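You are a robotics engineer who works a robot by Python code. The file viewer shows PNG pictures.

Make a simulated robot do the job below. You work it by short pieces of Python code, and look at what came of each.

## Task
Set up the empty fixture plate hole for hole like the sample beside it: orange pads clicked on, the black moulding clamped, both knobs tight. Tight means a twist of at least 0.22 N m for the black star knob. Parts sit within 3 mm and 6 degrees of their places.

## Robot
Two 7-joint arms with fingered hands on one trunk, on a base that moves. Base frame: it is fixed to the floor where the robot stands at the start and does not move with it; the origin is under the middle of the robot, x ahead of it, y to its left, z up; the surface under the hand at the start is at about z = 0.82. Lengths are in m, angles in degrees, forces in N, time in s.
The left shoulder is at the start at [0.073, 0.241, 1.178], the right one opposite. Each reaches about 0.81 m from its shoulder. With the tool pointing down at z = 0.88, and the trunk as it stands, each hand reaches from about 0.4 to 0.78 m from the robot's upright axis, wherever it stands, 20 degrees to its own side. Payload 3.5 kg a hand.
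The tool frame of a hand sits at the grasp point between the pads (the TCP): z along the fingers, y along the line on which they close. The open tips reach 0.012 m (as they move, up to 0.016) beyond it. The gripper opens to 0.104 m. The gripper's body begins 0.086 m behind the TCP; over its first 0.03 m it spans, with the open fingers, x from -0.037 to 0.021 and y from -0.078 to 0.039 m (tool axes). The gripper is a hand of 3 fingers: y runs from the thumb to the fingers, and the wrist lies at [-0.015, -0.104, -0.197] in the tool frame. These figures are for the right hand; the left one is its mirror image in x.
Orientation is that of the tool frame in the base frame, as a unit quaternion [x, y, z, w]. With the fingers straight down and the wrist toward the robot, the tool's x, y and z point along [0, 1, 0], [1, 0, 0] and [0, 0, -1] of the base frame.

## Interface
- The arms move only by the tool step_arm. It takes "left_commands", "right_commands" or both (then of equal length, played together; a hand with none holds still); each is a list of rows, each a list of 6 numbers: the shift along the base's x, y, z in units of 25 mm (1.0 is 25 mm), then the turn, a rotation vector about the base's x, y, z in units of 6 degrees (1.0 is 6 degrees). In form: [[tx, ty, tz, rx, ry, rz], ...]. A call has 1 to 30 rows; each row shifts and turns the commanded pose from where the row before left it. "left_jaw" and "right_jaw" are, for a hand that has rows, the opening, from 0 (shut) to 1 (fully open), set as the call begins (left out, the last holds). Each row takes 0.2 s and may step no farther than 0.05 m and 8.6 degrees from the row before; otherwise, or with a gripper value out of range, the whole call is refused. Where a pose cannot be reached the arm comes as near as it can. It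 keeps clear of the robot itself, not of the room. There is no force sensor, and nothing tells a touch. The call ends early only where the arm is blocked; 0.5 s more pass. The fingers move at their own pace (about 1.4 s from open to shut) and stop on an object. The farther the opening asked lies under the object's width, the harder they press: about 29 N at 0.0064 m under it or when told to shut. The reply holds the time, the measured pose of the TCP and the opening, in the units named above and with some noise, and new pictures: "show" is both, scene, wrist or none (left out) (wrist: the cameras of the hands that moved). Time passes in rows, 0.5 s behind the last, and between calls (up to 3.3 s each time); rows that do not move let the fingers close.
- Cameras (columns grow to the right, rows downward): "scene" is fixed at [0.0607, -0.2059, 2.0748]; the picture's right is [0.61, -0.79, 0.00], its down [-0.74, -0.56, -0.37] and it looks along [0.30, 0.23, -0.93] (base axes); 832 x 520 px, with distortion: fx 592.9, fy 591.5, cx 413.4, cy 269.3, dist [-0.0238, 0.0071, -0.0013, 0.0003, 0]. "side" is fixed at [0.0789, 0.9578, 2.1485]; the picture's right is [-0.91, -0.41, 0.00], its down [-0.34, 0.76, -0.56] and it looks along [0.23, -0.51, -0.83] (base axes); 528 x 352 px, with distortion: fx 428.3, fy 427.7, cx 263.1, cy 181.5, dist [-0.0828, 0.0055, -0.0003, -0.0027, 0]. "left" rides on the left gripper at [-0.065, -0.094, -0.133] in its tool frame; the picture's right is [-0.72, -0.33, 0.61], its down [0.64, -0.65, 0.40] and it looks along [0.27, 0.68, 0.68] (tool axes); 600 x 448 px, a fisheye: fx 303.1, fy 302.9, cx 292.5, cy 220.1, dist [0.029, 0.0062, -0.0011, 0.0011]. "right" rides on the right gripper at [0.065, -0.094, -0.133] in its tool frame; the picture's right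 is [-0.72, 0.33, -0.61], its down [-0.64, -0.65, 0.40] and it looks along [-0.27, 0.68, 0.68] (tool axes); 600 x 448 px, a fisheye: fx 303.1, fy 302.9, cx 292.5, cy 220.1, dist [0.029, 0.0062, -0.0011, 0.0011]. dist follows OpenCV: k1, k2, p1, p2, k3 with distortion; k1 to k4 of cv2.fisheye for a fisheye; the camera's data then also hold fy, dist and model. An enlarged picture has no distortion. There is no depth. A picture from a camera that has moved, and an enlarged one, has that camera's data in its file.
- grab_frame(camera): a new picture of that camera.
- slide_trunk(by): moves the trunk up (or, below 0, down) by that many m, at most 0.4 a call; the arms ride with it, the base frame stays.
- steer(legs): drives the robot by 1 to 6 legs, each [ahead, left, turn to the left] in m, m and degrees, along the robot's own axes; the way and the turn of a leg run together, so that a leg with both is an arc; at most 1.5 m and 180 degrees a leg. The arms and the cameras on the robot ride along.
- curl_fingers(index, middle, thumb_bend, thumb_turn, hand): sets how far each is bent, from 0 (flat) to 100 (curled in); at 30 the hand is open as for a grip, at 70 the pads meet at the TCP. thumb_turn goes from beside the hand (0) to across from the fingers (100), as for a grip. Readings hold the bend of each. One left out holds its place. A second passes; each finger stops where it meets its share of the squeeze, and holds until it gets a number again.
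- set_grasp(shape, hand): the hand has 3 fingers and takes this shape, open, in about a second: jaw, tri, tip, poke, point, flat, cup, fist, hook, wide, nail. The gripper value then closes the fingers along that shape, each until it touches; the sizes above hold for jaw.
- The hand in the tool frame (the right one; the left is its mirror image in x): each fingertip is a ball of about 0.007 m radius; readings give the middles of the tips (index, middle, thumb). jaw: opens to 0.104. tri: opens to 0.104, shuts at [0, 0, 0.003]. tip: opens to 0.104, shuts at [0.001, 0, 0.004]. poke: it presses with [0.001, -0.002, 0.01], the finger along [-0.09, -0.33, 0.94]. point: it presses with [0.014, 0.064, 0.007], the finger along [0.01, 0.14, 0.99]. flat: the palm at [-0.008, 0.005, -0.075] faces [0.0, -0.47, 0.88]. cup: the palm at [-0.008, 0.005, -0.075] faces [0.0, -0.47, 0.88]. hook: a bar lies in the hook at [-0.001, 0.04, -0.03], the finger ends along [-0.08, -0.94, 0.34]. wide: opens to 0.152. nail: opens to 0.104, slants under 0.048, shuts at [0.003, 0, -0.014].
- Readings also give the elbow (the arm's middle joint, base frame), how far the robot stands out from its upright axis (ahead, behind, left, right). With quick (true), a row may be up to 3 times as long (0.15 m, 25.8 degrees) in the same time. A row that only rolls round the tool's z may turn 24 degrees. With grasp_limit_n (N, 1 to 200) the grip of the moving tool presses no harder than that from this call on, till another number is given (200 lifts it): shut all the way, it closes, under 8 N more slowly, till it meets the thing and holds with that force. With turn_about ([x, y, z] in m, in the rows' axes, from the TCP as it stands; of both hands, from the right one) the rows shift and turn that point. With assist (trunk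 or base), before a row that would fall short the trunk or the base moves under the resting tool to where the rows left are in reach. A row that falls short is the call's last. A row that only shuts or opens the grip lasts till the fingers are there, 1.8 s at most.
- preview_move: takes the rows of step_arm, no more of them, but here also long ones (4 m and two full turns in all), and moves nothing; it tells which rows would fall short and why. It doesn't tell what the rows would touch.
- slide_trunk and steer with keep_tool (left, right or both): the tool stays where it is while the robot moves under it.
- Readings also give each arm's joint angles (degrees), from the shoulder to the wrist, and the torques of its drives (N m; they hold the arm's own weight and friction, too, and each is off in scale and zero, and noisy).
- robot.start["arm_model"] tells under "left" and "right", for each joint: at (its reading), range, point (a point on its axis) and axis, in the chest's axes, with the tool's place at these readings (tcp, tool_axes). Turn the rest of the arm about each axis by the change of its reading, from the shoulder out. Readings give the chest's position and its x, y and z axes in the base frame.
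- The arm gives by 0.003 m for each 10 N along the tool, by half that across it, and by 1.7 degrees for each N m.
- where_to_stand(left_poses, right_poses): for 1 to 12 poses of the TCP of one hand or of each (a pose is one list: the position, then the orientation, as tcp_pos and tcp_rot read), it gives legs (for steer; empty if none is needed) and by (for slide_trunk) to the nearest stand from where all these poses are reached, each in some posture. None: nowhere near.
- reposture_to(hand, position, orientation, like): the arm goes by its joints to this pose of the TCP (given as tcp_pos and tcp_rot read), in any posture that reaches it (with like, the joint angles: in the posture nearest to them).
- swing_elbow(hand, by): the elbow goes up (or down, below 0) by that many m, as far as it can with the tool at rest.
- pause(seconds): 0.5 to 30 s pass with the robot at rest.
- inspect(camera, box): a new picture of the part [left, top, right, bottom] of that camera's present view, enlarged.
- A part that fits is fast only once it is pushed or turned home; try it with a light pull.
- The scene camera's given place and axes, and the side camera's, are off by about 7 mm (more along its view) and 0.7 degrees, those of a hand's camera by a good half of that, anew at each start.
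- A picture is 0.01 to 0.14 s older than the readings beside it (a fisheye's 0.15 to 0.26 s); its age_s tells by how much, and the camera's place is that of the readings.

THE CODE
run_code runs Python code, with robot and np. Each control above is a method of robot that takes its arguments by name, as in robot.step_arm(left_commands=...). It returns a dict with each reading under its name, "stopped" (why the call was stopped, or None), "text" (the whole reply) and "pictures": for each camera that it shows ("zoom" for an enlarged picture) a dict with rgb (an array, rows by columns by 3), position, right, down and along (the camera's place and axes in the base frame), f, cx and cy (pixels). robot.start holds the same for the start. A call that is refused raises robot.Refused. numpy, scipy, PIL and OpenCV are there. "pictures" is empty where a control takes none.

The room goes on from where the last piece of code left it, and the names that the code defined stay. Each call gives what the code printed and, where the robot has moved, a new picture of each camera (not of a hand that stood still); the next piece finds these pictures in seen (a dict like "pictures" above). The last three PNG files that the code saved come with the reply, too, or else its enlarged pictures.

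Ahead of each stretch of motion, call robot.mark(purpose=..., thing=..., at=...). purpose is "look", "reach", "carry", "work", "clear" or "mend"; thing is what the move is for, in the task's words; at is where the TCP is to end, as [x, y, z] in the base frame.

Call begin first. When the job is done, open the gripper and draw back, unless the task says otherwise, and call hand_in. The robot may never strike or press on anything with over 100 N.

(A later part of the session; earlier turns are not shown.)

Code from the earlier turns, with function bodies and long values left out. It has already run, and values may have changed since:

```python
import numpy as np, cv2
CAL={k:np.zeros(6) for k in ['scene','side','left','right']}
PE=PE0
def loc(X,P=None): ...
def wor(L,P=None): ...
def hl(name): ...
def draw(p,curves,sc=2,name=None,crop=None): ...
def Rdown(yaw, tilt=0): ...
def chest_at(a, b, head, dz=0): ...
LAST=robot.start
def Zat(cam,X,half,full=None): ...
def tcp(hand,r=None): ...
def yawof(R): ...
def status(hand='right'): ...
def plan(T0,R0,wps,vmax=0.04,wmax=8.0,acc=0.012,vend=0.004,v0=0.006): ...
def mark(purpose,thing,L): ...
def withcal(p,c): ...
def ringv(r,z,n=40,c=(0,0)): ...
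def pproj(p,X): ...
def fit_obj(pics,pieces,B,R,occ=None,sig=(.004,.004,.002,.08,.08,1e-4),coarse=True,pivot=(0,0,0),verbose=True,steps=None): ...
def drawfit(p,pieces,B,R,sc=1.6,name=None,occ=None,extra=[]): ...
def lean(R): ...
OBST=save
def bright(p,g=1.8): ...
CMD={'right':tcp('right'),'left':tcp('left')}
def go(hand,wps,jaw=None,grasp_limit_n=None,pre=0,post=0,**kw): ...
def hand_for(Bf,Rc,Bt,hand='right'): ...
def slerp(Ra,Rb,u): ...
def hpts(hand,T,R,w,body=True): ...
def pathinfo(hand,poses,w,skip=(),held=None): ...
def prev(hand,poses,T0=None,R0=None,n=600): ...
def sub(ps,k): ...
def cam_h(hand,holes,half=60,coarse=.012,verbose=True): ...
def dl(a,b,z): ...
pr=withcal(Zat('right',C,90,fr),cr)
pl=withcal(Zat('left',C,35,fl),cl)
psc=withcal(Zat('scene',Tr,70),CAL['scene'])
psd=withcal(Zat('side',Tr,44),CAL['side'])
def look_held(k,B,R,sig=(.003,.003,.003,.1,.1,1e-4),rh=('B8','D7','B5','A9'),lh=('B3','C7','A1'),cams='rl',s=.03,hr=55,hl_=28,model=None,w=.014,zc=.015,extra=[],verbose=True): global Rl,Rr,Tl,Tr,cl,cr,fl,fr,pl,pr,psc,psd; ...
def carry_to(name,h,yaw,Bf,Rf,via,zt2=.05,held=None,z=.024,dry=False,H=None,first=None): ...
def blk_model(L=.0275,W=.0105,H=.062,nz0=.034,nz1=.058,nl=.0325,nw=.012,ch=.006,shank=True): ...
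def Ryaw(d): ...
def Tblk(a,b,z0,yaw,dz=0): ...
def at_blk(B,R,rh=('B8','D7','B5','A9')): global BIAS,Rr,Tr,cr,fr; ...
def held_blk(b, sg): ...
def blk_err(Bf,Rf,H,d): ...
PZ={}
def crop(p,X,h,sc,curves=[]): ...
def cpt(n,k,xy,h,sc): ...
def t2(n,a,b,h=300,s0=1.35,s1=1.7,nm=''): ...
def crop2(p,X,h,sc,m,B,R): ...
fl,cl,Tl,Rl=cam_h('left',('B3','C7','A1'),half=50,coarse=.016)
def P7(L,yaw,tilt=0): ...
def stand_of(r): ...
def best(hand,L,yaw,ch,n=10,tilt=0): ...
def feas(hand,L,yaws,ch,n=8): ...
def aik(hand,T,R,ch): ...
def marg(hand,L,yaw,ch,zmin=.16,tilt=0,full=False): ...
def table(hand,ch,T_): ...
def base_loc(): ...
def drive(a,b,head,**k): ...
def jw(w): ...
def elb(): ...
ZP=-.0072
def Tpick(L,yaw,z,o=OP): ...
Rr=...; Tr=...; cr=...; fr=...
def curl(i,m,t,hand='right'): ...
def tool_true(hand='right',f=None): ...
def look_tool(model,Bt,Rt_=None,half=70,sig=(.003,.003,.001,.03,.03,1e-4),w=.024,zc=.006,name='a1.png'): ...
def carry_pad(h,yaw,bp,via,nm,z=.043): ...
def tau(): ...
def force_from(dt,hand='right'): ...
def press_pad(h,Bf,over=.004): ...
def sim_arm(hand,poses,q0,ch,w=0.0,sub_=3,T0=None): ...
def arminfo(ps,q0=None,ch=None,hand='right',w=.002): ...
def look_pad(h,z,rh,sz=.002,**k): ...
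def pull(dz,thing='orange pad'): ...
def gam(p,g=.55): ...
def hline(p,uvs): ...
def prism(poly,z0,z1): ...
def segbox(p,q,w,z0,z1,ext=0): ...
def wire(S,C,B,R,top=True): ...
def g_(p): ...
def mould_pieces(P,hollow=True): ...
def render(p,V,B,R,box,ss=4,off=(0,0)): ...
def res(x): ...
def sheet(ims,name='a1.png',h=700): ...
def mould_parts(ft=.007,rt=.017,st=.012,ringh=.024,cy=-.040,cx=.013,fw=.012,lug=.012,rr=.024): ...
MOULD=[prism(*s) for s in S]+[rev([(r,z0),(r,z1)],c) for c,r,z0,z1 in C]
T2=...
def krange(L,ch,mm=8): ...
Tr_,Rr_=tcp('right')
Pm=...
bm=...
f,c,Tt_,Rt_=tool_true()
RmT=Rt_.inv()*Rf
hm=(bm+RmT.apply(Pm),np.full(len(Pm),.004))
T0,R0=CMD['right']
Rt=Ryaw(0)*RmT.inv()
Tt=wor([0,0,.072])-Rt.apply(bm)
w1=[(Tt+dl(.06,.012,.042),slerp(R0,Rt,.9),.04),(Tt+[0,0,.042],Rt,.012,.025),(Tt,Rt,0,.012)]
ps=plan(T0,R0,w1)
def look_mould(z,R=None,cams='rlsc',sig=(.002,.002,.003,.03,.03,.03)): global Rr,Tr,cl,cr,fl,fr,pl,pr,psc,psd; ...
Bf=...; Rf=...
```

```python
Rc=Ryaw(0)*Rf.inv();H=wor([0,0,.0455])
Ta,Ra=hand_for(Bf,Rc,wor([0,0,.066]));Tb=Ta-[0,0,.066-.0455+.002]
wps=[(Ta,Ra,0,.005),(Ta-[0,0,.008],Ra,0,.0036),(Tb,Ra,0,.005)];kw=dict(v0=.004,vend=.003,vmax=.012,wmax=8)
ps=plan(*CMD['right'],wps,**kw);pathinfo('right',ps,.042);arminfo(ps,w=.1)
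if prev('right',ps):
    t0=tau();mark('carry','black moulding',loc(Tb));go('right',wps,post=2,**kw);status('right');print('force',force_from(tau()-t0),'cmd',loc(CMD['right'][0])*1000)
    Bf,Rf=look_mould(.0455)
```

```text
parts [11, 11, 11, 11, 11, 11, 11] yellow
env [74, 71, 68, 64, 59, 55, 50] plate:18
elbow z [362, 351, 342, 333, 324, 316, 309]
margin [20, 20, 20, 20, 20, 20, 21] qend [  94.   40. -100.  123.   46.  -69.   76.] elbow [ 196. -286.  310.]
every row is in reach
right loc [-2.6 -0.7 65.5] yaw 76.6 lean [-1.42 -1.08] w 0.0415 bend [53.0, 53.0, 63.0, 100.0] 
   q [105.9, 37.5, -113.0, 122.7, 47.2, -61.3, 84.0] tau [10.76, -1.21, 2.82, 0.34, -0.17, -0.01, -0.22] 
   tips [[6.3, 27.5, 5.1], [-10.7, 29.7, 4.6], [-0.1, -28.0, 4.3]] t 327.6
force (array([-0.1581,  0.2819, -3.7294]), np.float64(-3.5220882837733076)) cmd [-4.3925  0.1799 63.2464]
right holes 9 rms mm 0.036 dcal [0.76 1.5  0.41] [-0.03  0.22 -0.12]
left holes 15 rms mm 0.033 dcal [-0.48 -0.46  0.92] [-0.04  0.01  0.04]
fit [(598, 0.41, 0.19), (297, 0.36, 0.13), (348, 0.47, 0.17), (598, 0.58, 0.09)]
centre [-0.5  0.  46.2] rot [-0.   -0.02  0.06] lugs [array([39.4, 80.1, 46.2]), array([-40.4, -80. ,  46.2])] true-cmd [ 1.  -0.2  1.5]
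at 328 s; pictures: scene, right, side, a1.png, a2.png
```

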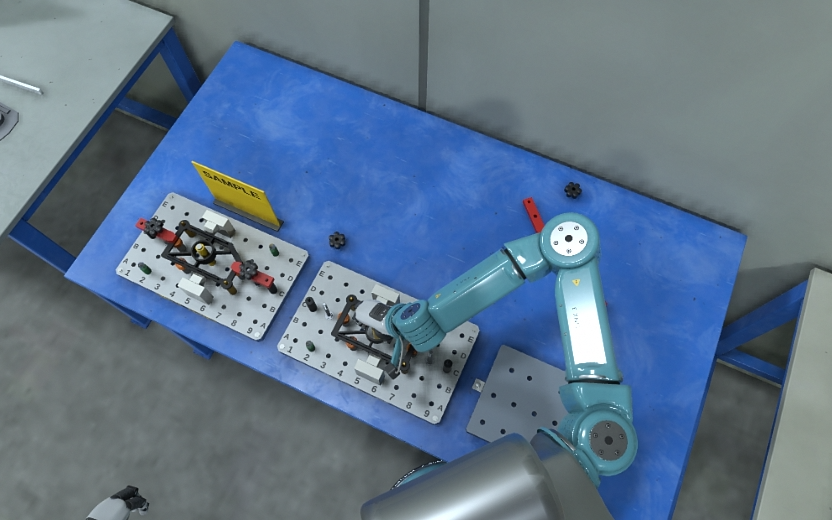

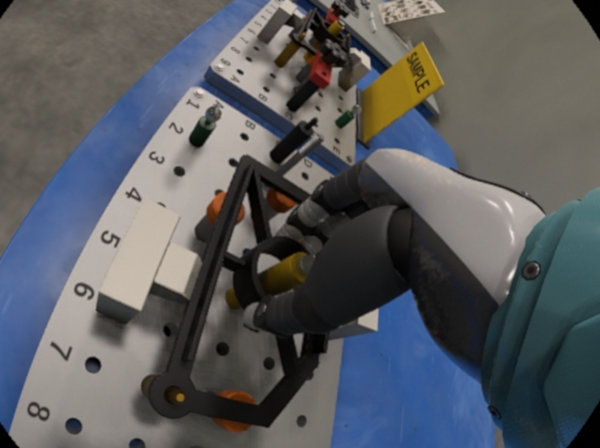

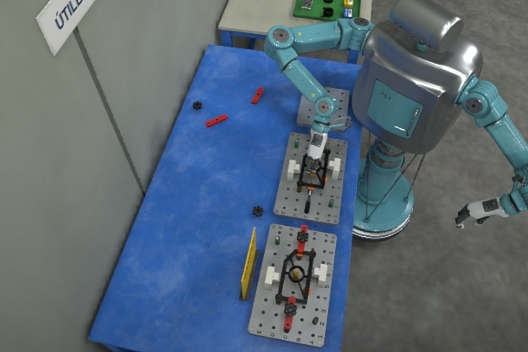

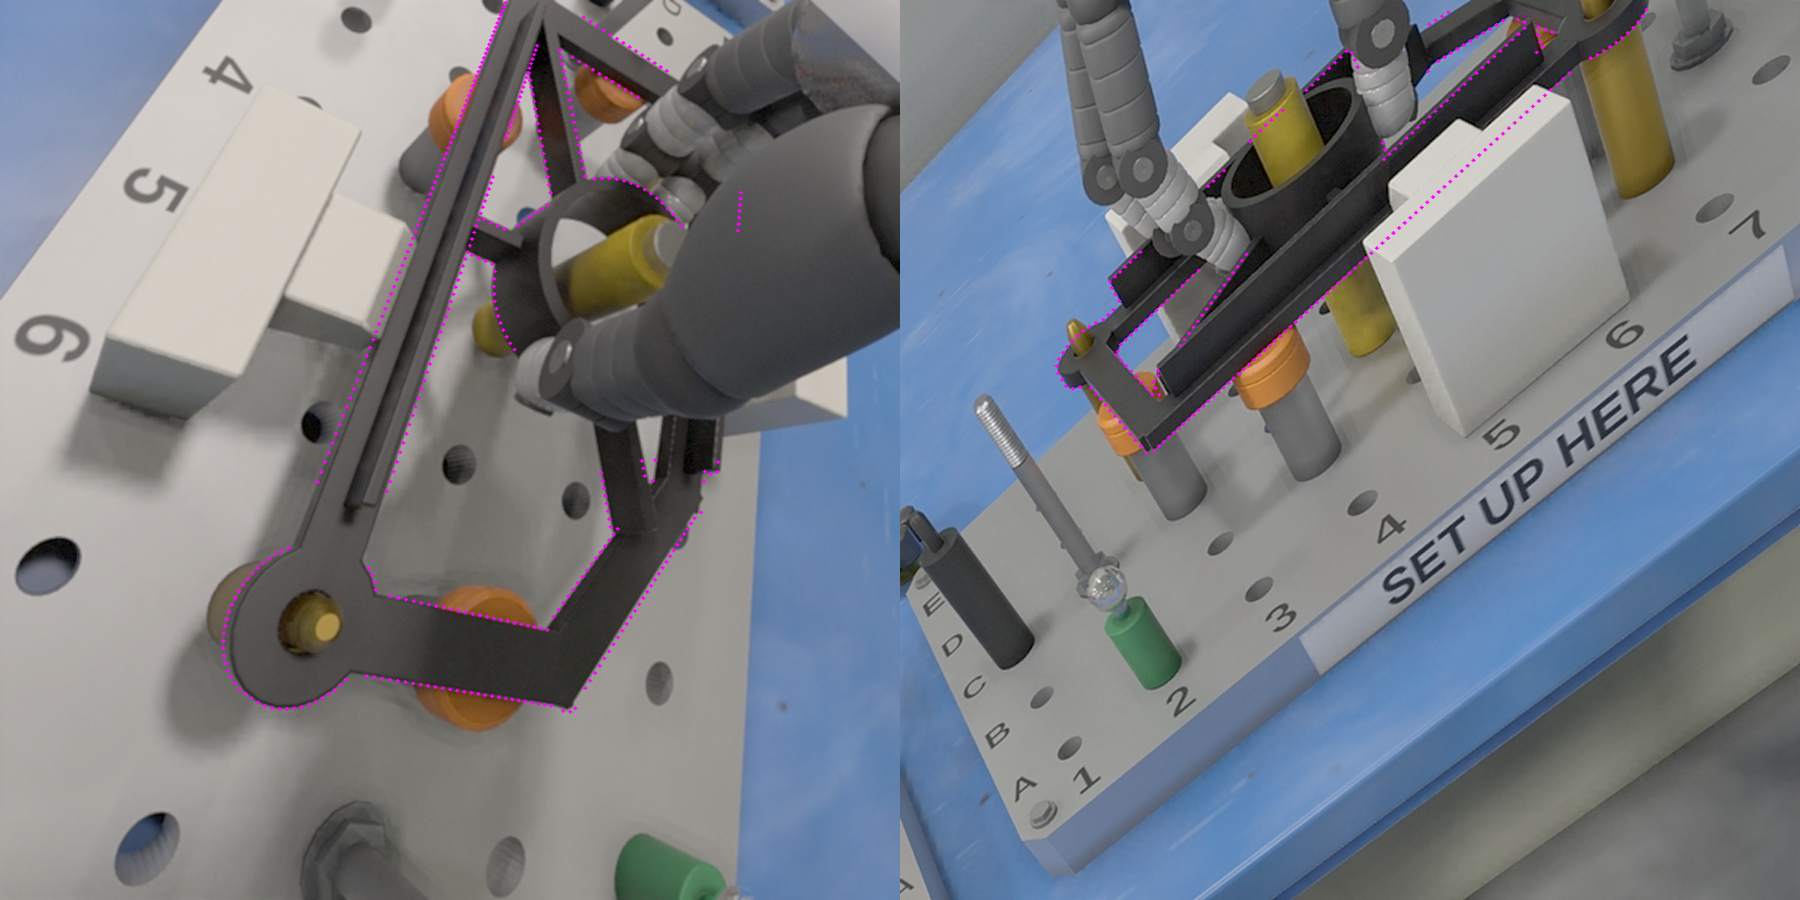

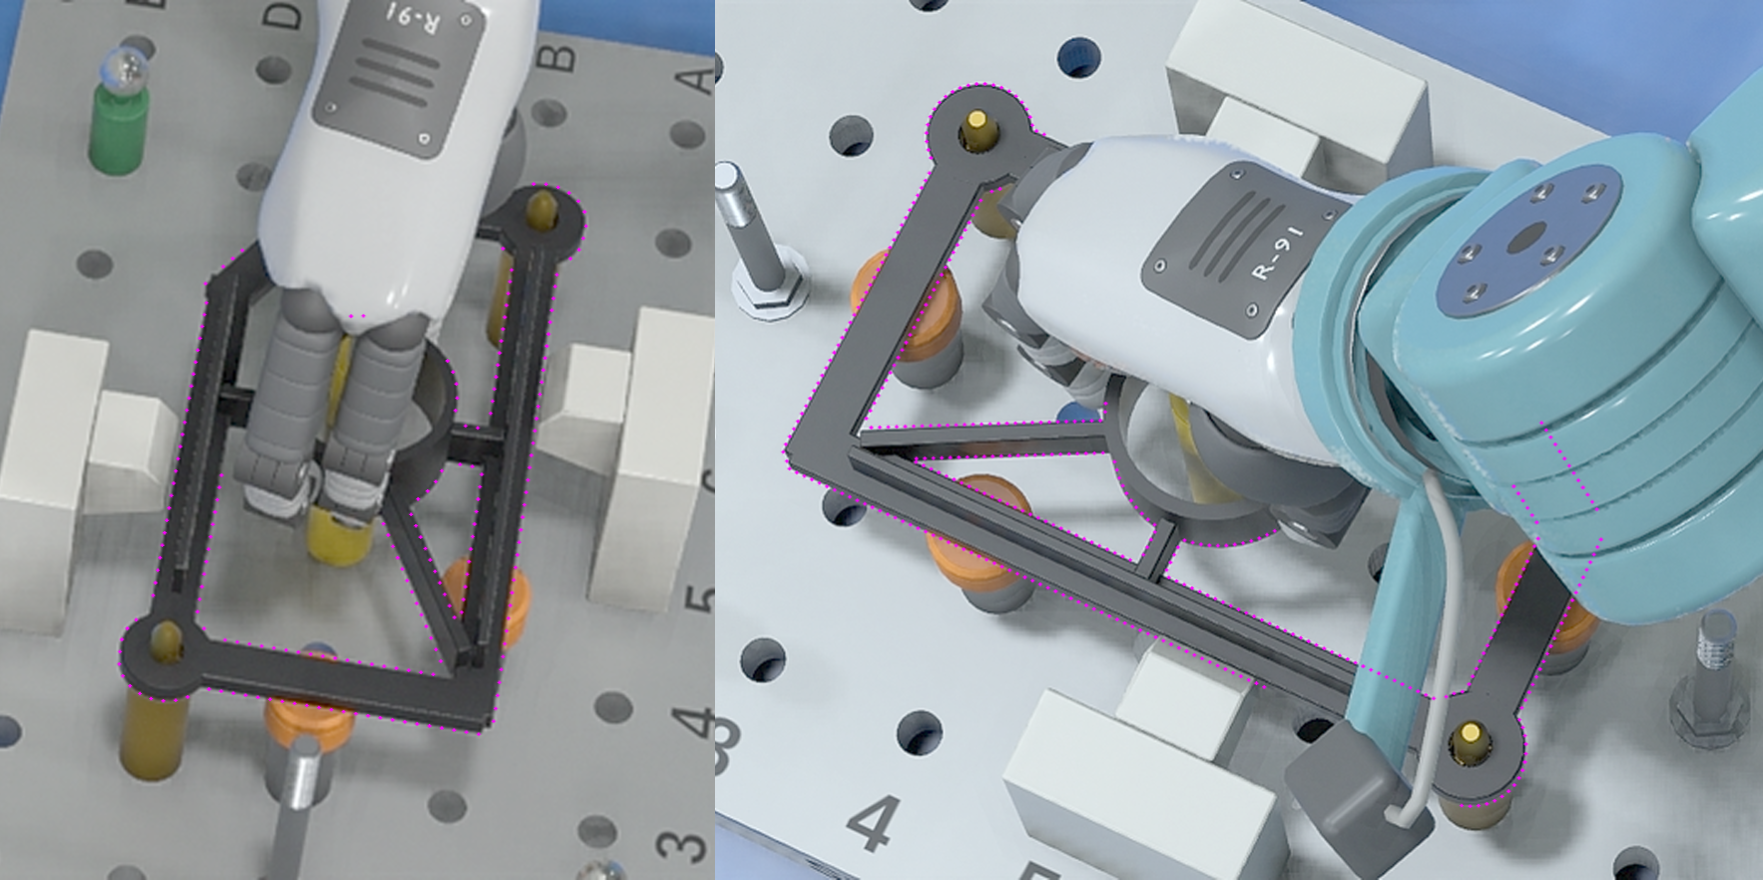

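```python
print(PZ.keys(),{k:(type(v),len(v)) for k,v in PZ.items()})
def bar_poly(w=.011,r=-.05,n=.0475,c0=.036,c1=.0065): return [(r,-w),(c0,-w),(n,-c1),(n,c1),(c0,w),(r,w)]
BAR=[prism(bar_poly(),0,.012)]
def bar_wire(B,R): return [B+R.apply([[x,y,.012] for x,y in bar_poly()]),(B+R.apply(ringv(.0047,.012,30,(0,0))),(0,255,255)),(B+R.apply(ringv(.0035,.012,30,(-.04,0))),(0,255,255))]
BB={'bar1':(wor([.4206,-.2025,-.02]),Ryaw(-137.3)),'bar2':(wor([.2858,-.3773,-.02]),Ryaw(-100.2))}
ims=[]
for k in BB:
    pp=[p for p in PZ[k]] if not isinstance(PZ[k],dict) else list(PZ[k].values())
    B,R,_=fit_obj(pp,BAR,*BB[k],None,sig=(.002,.002,.0005,1e-4,1e-4,.03));print(k,loc(B)*1000,np.degrees((Ryaw(0).inv()*R).as_rotvec()));BB[k]=(B,R)
    for p in pp:
        sc=3 if p['rgb'].shape[1]<600 else 2;im=draw(p,bar_wire(B,R),sc);u=(pproj(p,B)*sc).astype(int);x0=max(0,u[0]-350);y0=max(0,u[1]-350);ims.append(im[y0:y0+700,x0:x0+700])
sheet(ims[:2],'a1.png',h=700);sheet(ims[2:],'a2.png',h=700)
```

```text
dict_keys(['pad1', 'pad2', 'pad3', 'mould', 'bar1', 'bar2', 'knob1', 'knob2']) {'pad1': (<class 'list'>, 2), 'pad2': (<class 'list'>, 2), 'pad3': (<class 'list'>, 2), 'mould': (<class 'list'>, 2), 'bar1': (<class 'list'>, 2), 'bar2': (<class 'list'>, 2), 'knob1': (<class 'list'>, 2), 'knob2': (<class 'list'>, 2)}
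fit [(189, 0.91, 0.05), (113, 0.81, 0.08)]
bar1 [ 421.8387 -202.525   -21.1224] [  -0.0003   -0.0003 -137.4026]
fit [(203, 0.92, 0.06), (94, 0.23, 0.03)]
bar2 [ 285.7939 -377.2718  -19.6788] [   0.0002   -0.0001 -100.2993]
at 328 s; pictures: a1.png, a2.png
```

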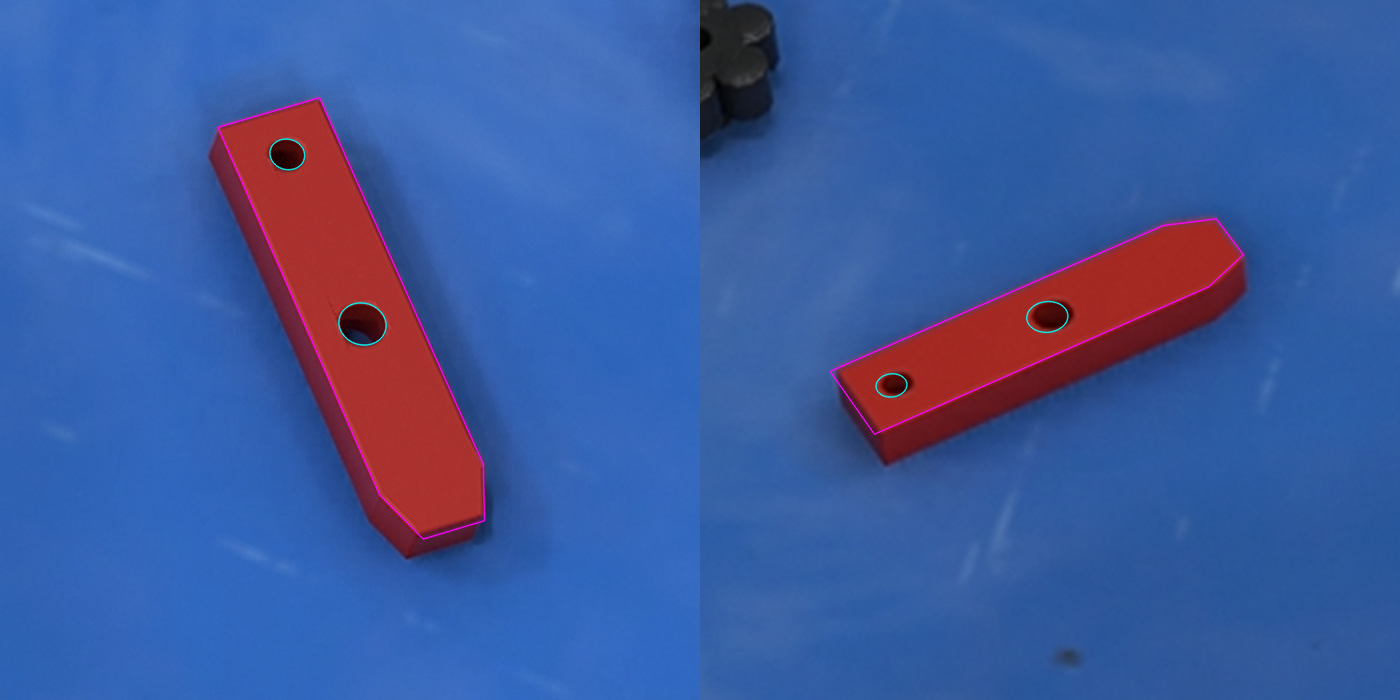

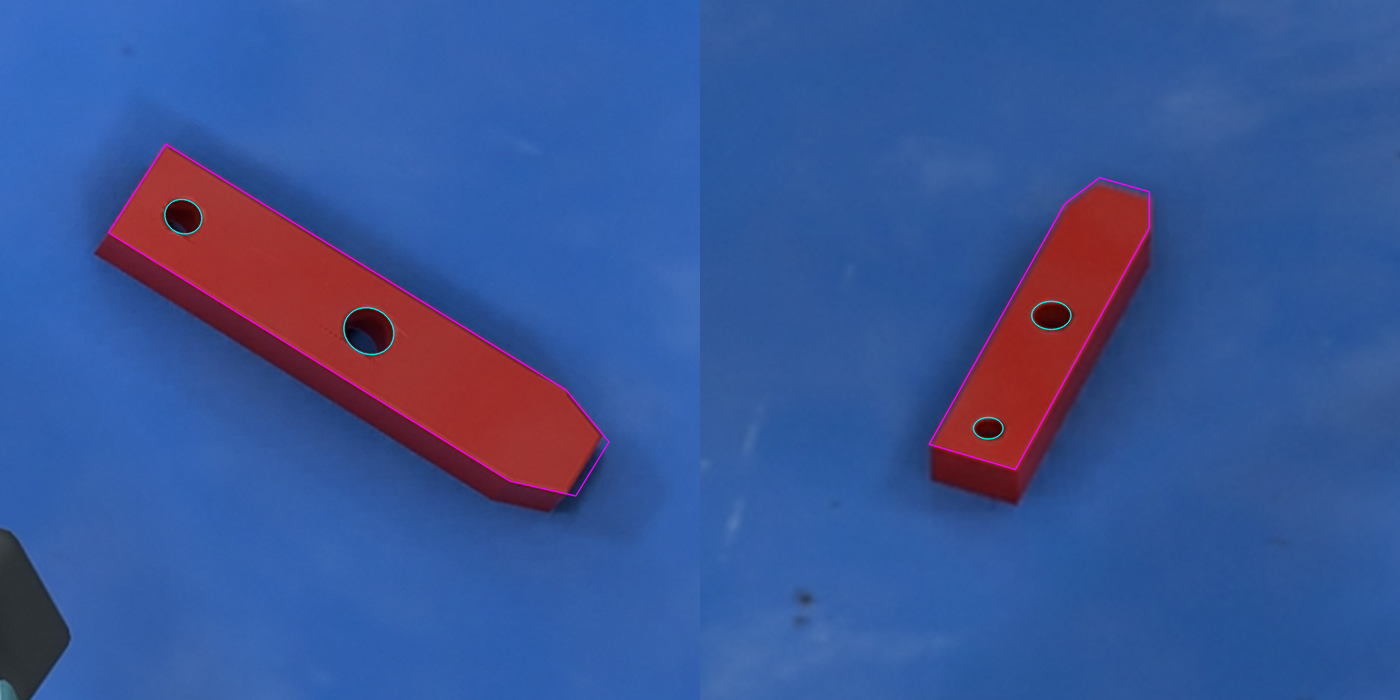

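```python
def bar_poly(w=.011,r=-.05,n=.0456,c0=.0355,c1=.0068): return [(r,-w),(c0,-w),(n,-c1),(n,c1),(c0,w),(r,w)]
BAR=[prism(bar_poly(),0,.012)]
for k in BB:
    B,R,_=fit_obj(PZ[k],BAR,np.r_[BB[k][0][:2],PE[2]-.02],BB[k][1],None,sig=(.002,.002,.0003,1e-4,1e-4,.03));print(k,loc(B)*1000,np.degrees((Ryaw(0).inv()*R).as_rotvec()));BB[k]=(B,R)
OBST['mould']=[('box',0,.08,.046,.006,.0525),('box',-.015,-.08,.031,.006,.0525),('box',.04,.02,.006,.066,.062),('box',-.04,0,.006,.086,.062),('cyl',0,0,.024,.0705),('cyl',.04,.08,.012,.0525),('cyl',-.04,-.08,.012,.0525),('cyl',.027,-.06,.02,.058)]
OB_=np.array([.0005,.002,0])   # mid hole in the tool frame when the nose points along -x
def Tbar(B,yaw,z): return Tpick(loc(B),yaw,z,o=np.array([-.0045,.001,0]))
BIAS=dl(.001,-.0005,-.0007)
T0,R0=CMD['right'];y1=-47.4;Rg=Rdown(y1);Tg=Tbar(BB['bar1'][0],y1,ZP)
w1=[(T0+[0,0,.042],R0,.015),(T0+dl(.02,-.005,.062),R0,0)];k1=dict(vend=.02)
w2=[(wor([.2,-.06,.115]),Rdown(25),.08),(Tg+[0,0,.05],Rg,.03),(Tg,Rg,0,.015)];k2=dict(v0=.02,vmax=.046,wmax=8.4)
p1_=plan(T0,R0,w1,**k1);p2_=plan(*p1_[-1],w2,**k2);pathinfo('right',[(T0,R0)]+p1_,.06,skip=('mould',));pathinfo('right',p2_,.05);q=arminfo(p1_+p2_,w=.05);prev('right',p1_+p2_)
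Rt=Rdown(0);Tt=Tbar(wor([0,.12,0]),0,.082+.013)
w3=[(Tg+[0,0,.04],Rg,.025,.015),(wor([.2,.03,.125]),Rdown(-15),.08),(Tt+[0,0,.025],Rt,.015),(Tt,Rt,0,.012)];p3_=plan(Tg,Rg,w3);q=arminfo(p3_,q,w=.1)
y2=-10.3;Rg2=Rdown(y2);Tg2=Tbar(BB['bar2'][0],y2,ZP)
w4=[(Tt+[0,0,.025],Rt,.015),(wor([.22,-.05,.125]),Rdown(-5),.1),(Tg2+[0,0,.05],Rg2,.03),(Tg2,Rg2,0,.015)];p4_=plan(Tt,Rt,w4);q=arminfo(p4_,q,w=.1)
Rt2=Rdown(180);Tt2=Tbar(wor([0,-.12,0]),180,.095)
w5=[(Tg2+[0,0,.04],Rg2,.025,.015),(wor([.24,-.16,.12]),Rdown(85),.08),(Tt2+[0,0,.025],Rt2,.015),(Tt2,Rt2,0,.012)];p5_=plan(Tg2,Rg2,w5);q=arminfo(p5_,q,w=.1)
prev('right',(p1_+p2_)[3::4]+p3_[2::4]+p4_[2::4]+p5_[2::3]+p5_[-1:])
```

```text
fit [(189, 0.9, 0.04), (112, 0.76, 0.02)]
bar1 [ 421.2658 -202.8841  -20.8351] [   0.0001   -0.0002 -137.3794]
fit [(213, 0.98, 0.05), (93, 0.29, -0.1)]
bar2 [ 285.7296 -377.3909  -19.5981] [   0.0002   -0.0002 -100.308 ]
parts [20, 20, 20, 27, 37] yellow
env [50, 59, 75, 98, 112] plate:18
parts [41, 48, 48, 60, 74, 89, 104, 118, 135, 152, 173, 197, 214, 233, 254, 263, 256, 248, 243] yellow
env [111, 110, 109, 108, 107, 108, 113, 114, 106, 98, 90, 82, 74, 66, 58, 45, 26, 11, 2] table:36
elbow z [355, 360, 369, 373, 368, 364, 360, 356, 352, 349, 345, 341, 336, 332, 328, 324, 320, 316, 311, 304, 295, 288, 283]
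margin [21, 20, 19, 19, 19, 18, 19, 20, 21, 24, 26, 25, 23, 22, 21, 20, 20, 20, 20, 21, 23, 25, 26] qend [ 84.  55. -96.  62.  58. -89. 121.] elbow [ 215. -364.  283.]
every row is in reach
elbow z [286, 292, 298, 301, 305, 309, 314, 321, 329, 337, 345, 351, 355, 358, 360, 360, 358, 351, 346]
margin [24, 22, 19, 16, 14, 12, 10, 9, 9, 9, 9, 10, 10, 11, 11, 12, 13, 14, 15] qend [ 102.   -5. -106.   62.   71. -100.  126.] elbow [  26. -130.  346.]
elbow z [352, 363, 370, 377, 382, 386, 387, 385, 380, 372, 362, 351, 340, 331, 327, 328, 335, 342, 344, 344, 344]
margin [14, 13, 13, 14, 15, 16, 17, 17, 17, 17, 17, 16, 17, 13, 11, 9, 9, 10, 11, 13, 14] qend [  76.  103. -105.  130.   30.  -72.  119.] elbow [ 159. -601.  344.]
elbow z [349, 355, 360, 363, 365, 366, 367, 367, 366, 364, 360, 355, 347, 341, 335, 330, 326, 322, 316, 310, 303, 295, 288, 280, 274, 269, 266, 261, 258]
margin [13, 11, 9, 8, 8, 8, 8, 9, 11, 13, 15, 18, 21, 24, 26, 27, 26, 26, 26, 26, 25, 25, 26, 26, 26, 27, 27, 28, 28] qend [ 73.  53. -67. 115. 110. -81. -62.] elbow [ 210. -366.  258.]
every row is in reach
at 328 s; pictures: scene, side
```

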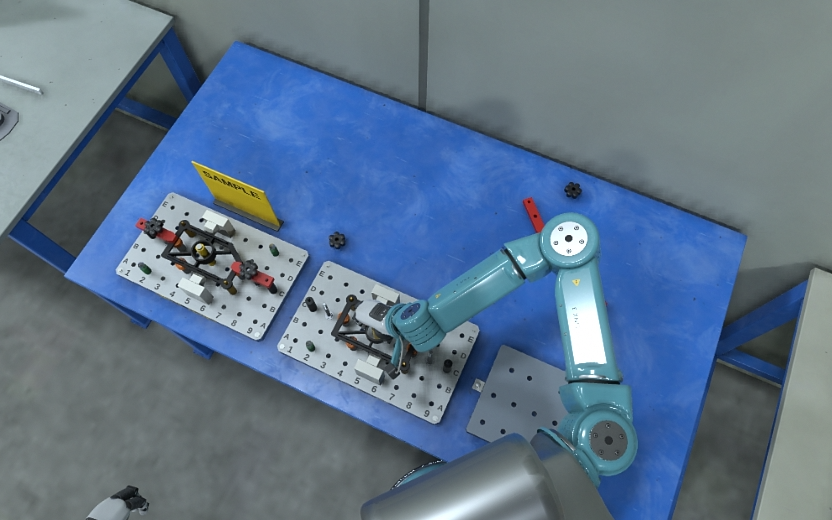

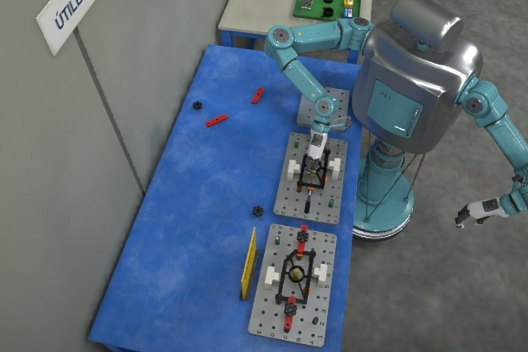

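```python
mark('clear','black moulding',loc(w1[-1][0]));go('right',w1,jaw=jw(.060),pre=2,**k1)
mark('reach','red clamp bar',loc(Tg));go('right',w2,jaw=jw(.038),grasp_limit_n=16,post=2,**k2);status('right');print(elb())
T,R=tcp('right');bb,Bf,Rf=look_tool(BAR,R.inv().apply(BB['bar1'][0]-T),BB['bar1'][1],half=90,sig=(.003,.003,.001,1e-4,1e-4,.03),w=.038)
print('bar yaw',np.degrees((Ryaw(0).inv()*Rf).as_rotvec()))
```

```text
right loc [ 423.2 -197.8   -7.1] yaw -47.3 lean [0.08 0.14] w 0.0367 bend [55.0, 55.0, 56.0, 100.0] 
   q [95.0, 52.8, -115.9, 61.9, 68.8, -82.2, 124.2] tau [12.53, 0.3, 2.46, -0.36, -0.61, -0.35, -0.11] 
   tips [[5.7, 26.5, 3.7], [-10.8, 25.9, 4.7], [0.0, -27.0, 3.4]] t 334.5
[ 216. -353.  311.]
fit [(192, 0.98, 0.0)]
in tool [-5.2 -0.3 13.7] lean [-0.  0.] at [ 418.7 -199.5  -21.9]
bar yaw [   0.0002   -0.0002 -137.2832]
at 335 s; pictures: scene, right, side, a1.png
```

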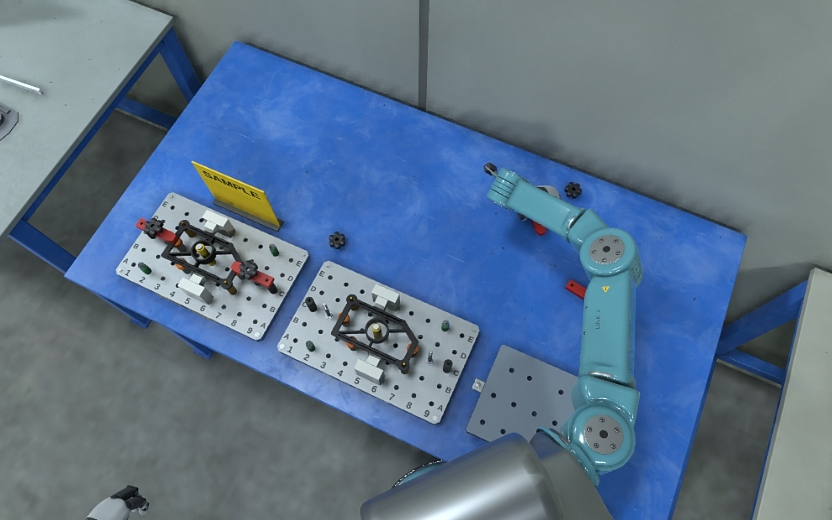

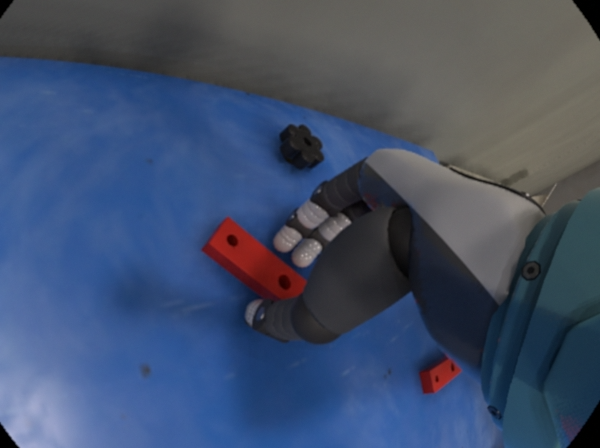

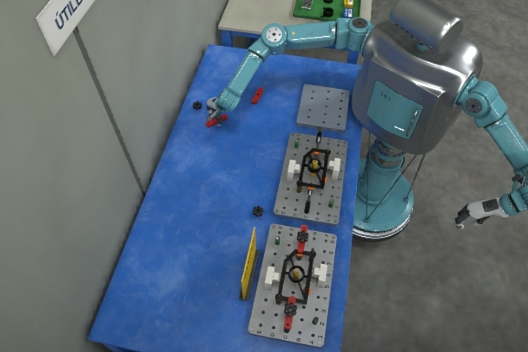

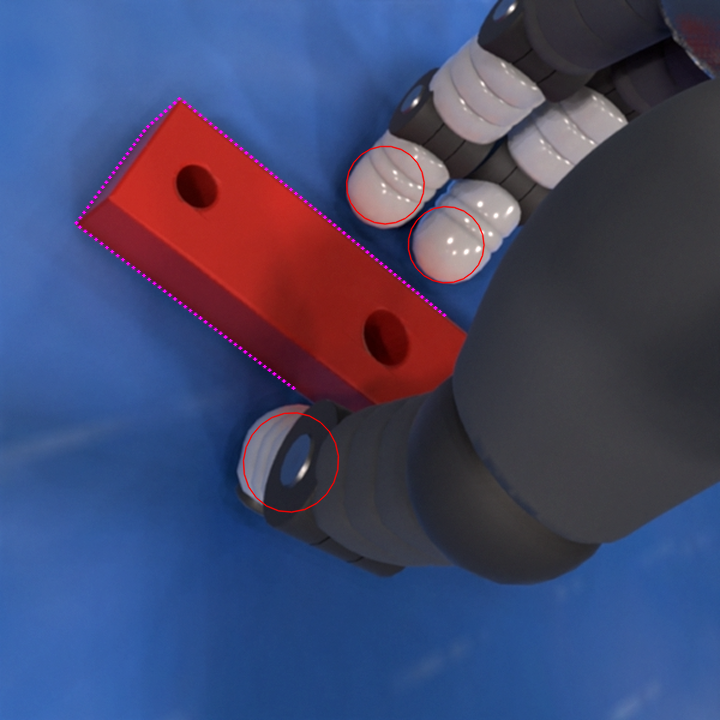

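```python
curl(64,64,72)
bb,Bf,Rf=look_tool(BAR,np.array([-.005,.001,.0132]),BB['bar1'][1],half=90,sig=(.003,.003,.0005,.02,.02,.05),w=.02)
f,c,Tt_,Rt_=tool_true();RbT=Rt_.inv()*Rf;print('bar rot',np.degrees((Ryaw(0).inv()*Rf).as_rotvec()))
Pb=np.array([[x,y,.006] for x in np.linspace(-.045,.04,8) for y in(-.005,.005)])
def plan_bar(hole,az,via,z=.084):
    T0,R0=CMD['right'];Rt=Ryaw(az)*RbT.inv();Rt=Rdown(yawof(Rt)) if np.abs(lean(Rt)).max()<1.5 else Rt;Tt=wor(hl(hole)+[0,0,z])-Rt.apply(bb)-BIAS
    wps=[(T0+[0,0,.04],R0,.025,.015)]+via+[(Tt+[0,0,.025],Rt,.015),(Tt,Rt,0,.012)];ps=plan(T0,R0,wps)
    print('yaw',yawof(Rt));pathinfo('right',ps,.02,held=(bb+RbT.apply(Pb),np.full(len(Pb),.006)));arminfo(ps,w=.1);return wps,prev('right',ps if len(ps)<=30 else sub(ps,2)),Tt
wps,ok,Tt=plan_bar('C2',-90,[(wor([.2,.03,.125]),Rdown(-15),.08)])
```

```text
right loc [ 423.4 -198.    -6.6] yaw -47.3 lean [0.08 0.14] w 0.0174 bend [61.0, 62.0, 68.0, 100.0] 
   q [95.1, 52.8, -115.9, 62.0, 68.8, -82.2, 124.2] tau [12.07, -0.14, 2.05, -0.99, -0.33, -0.41, -0.17] 
   tips [[6.0, 18.2, 4.6], [-11.3, 16.6, 5.0], [-0.3, -14.3, 4.2]] t 335.8
fit [(152, 0.87, 0.0)]
in tool [-5.3  2.2 13.5] lean [ 0.7 -0.1] at [ 421.3 -203.6  -19.2]
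bar rot [  -0.801     0.3957 -141.3016]
yaw 3.837652847333686
parts [249, 257, 256, 236, 215, 199, 180, 162, 139, 118, 95, 71, 57, 56, 48, 31, 30, 17, 9] studC2
env [13, 28, 46, 56, 67, 78, 89, 100, 111, 120, 124, 115, 112, 112, 112, 111, 101, 95, 86] table:36
held [11, 27, 44, 55, 65, 76, 87, 98, 109, 118, 96, 73, 55, 49, 49, 33, 26, 13, 4] studC2
elbow z [308, 311, 316, 318, 320, 324, 328, 333, 340, 347, 353, 358, 361, 364, 365, 365, 363, 356, 350]
margin [29, 26, 23, 20, 17, 15, 13, 12, 11, 11, 11, 11, 12, 12, 13, 14, 15, 16, 16] qend [ 103.   -3. -106.   65.   70.  -98.  124.] elbow [  32. -133.  351.]
every row is in reach
at 336 s; pictures: scene, right, side, a1.png
```

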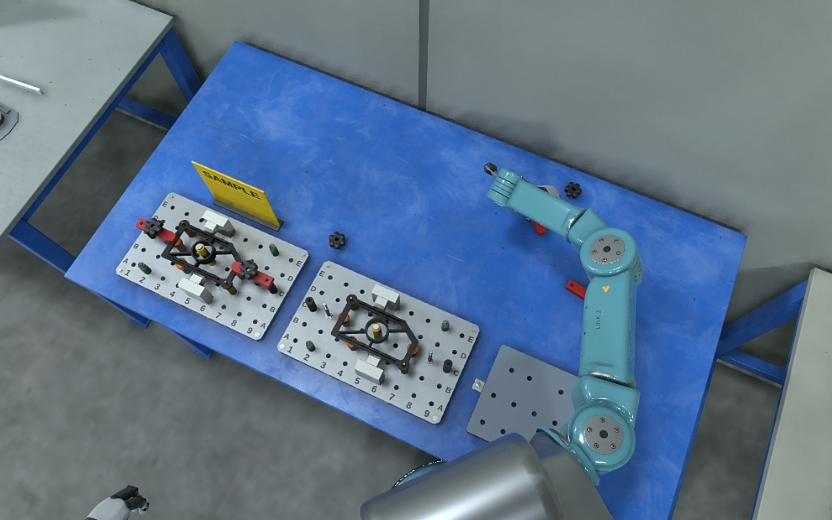

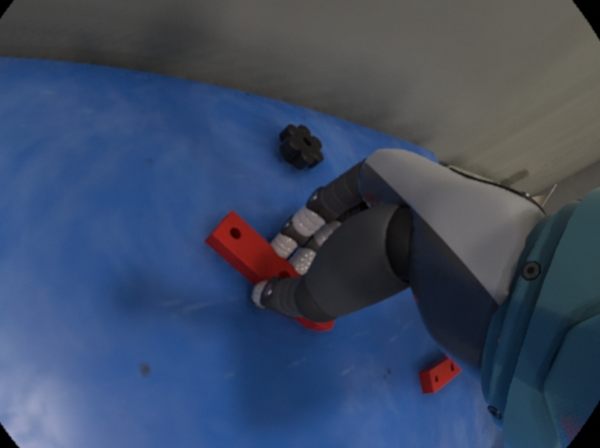

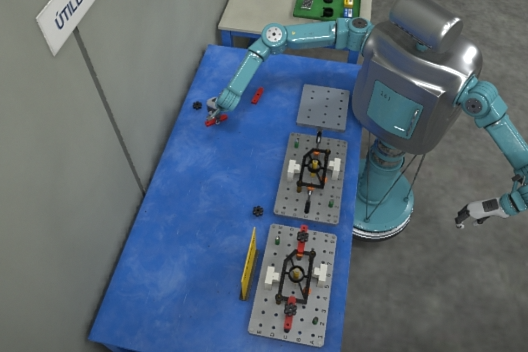

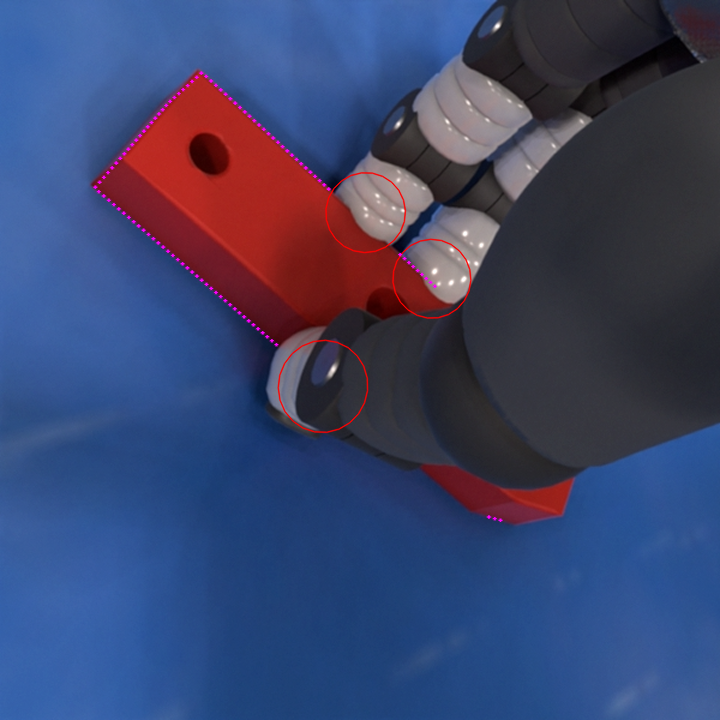

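```python
wps,ok,Tt=plan_bar('C2',-90,[(wor([.2,.03,.125]),Rdown(-15),.08)],z=.086)
def look_bar(hole,az,z,rh,cams='rlsc',sig=(.002,.002,.002,.04,.04,.04),R=None):
    global fr,cr,Tr,Rr,fl,cl,pr,pl,psd,psc
    fr,cr,Tr,Rr=cam_h('right',rh);fl,cl,_,_=cam_h('left',('B3','D4','A8'),half=50,coarse=.016)
    B=wor(hl(hole)+[0,0,z]);P={}
    pr=P['r']=withcal(Zat('right',B,105,fr),cr);pl=P['l']=withcal(Zat('left',B,30,fl),cl);psd=P['s']=withcal(Zat('side',B,44),CAL['side']);psc=P['c']=withcal(Zat('scene',B,69),CAL['scene'])
    occ=hpts('right',Tr,Rr,.02,False);Bf,Rf,_=fit_obj([P[c] for c in cams],BAR,B,Ryaw(az) if R is None else R,occ,sig=sig,pivot=(0,0,.009))
    print('mid hole',(loc(Bf)*1000).round(1),'rear hole',(loc(Bf+Rf.apply([-.04,0,0]))*1000).round(1),'rot',np.degrees((Ryaw(0).inv()*Rf*Ryaw(az).inv()*Ryaw(0)).as_rotvec()).round(2),'true-cmd',((loc(Tr)-loc(CMD['right'][0]))*1000).round(1),'in tool',(Rr.inv().apply(Bf-Tr)*1000).round(1))
    ex=bar_wire(Bf,Rf)[1:]
    sheet([drawfit(bright(pr,1.2),BAR,Bf,Rf,1.5,None,occ,ex),drawfit(bright(pl,1.2),BAR,Bf,Rf,1.5,None,occ,ex)],'a1.png',h=900)
    sheet([drawfit(psd,BAR,Bf,Rf,2.5,None,occ,ex)[:,300:1020],drawfit(psc,BAR,Bf,Rf,1.7,None,occ,ex)[:,200:1250]],'a2.png',h=700);return Bf,Rf
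if ok:
    mark('carry','red clamp bar',loc(Tt)-[0,0,.033]);go('right',wps,post=2);status('right');print(elb())
    Bf,Rf=look_bar('C2',-90,.086,('B1','B2','A1','D1','A3','B3'))
```

```text
yaw 3.837652847333686
parts [249, 257, 256, 236, 215, 199, 180, 162, 139, 118, 95, 72, 57, 57, 49, 33, 32, 19, 11] studC2
env [13, 28, 46, 56, 67, 78, 89, 100, 111, 120, 124, 115, 113, 113, 113, 113, 101, 96, 88] table:36
held [11, 27, 44, 55, 65, 76, 87, 98, 109, 118, 96, 74, 56, 50, 50, 35, 28, 15, 6] studC2
elbow z [308, 311, 316, 318, 320, 324, 328, 333, 340, 347, 353, 358, 362, 364, 366, 366, 364, 357, 352]
margin [29, 26, 23, 20, 17, 15, 13, 12, 11, 11, 11, 11, 12, 12, 13, 14, 15, 16, 16] qend [ 104.   -3. -106.   65.   71.  -98.  124.] elbow [  32. -133.  352.]
every row is in reach
right loc [ -2.8 125.1 100.1] yaw 3.8 lean [ 0.07 -0.09] w 0.0173 bend [62.0, 62.0, 69.0, 100.0] 
   q [100.5, -2.4, -100.5, 65.4, 65.0, -101.7, 122.4] tau [15.56, -0.24, 2.63, 0.24, -0.56, -0.4, -0.13] 
   tips [[5.8, 16.6, 4.4], [-10.2, 17.4, 5.3], [-1.9, -15.2, 3.5]] t 340.3
[  37. -135.  337.]
right holes 11 rms mm 0.036 dcal [-1.58 -1.21  0.54] [ 0.06  0.13 -0.08]
left holes 16 rms mm 0.037 dcal [-0.65 -0.09  1.54] [-0.05  0.04 -0.01]
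fit [(142, 0.58, -0.02), (284, 0.9, 0.0), (71, 0.55, 0.03), (11, 0.03, 0.14)]
mid hole [  0.4 120.8  85.8] rear hole [ -5.  160.4  86.3] rot [ 0.74 -2.06  7.67] true-cmd [ 2.1  0.9 -1.1] in tool [-5.9  1.5 13.3]
at 340 s; pictures: scene, right, side, a1.png, a2.png
```

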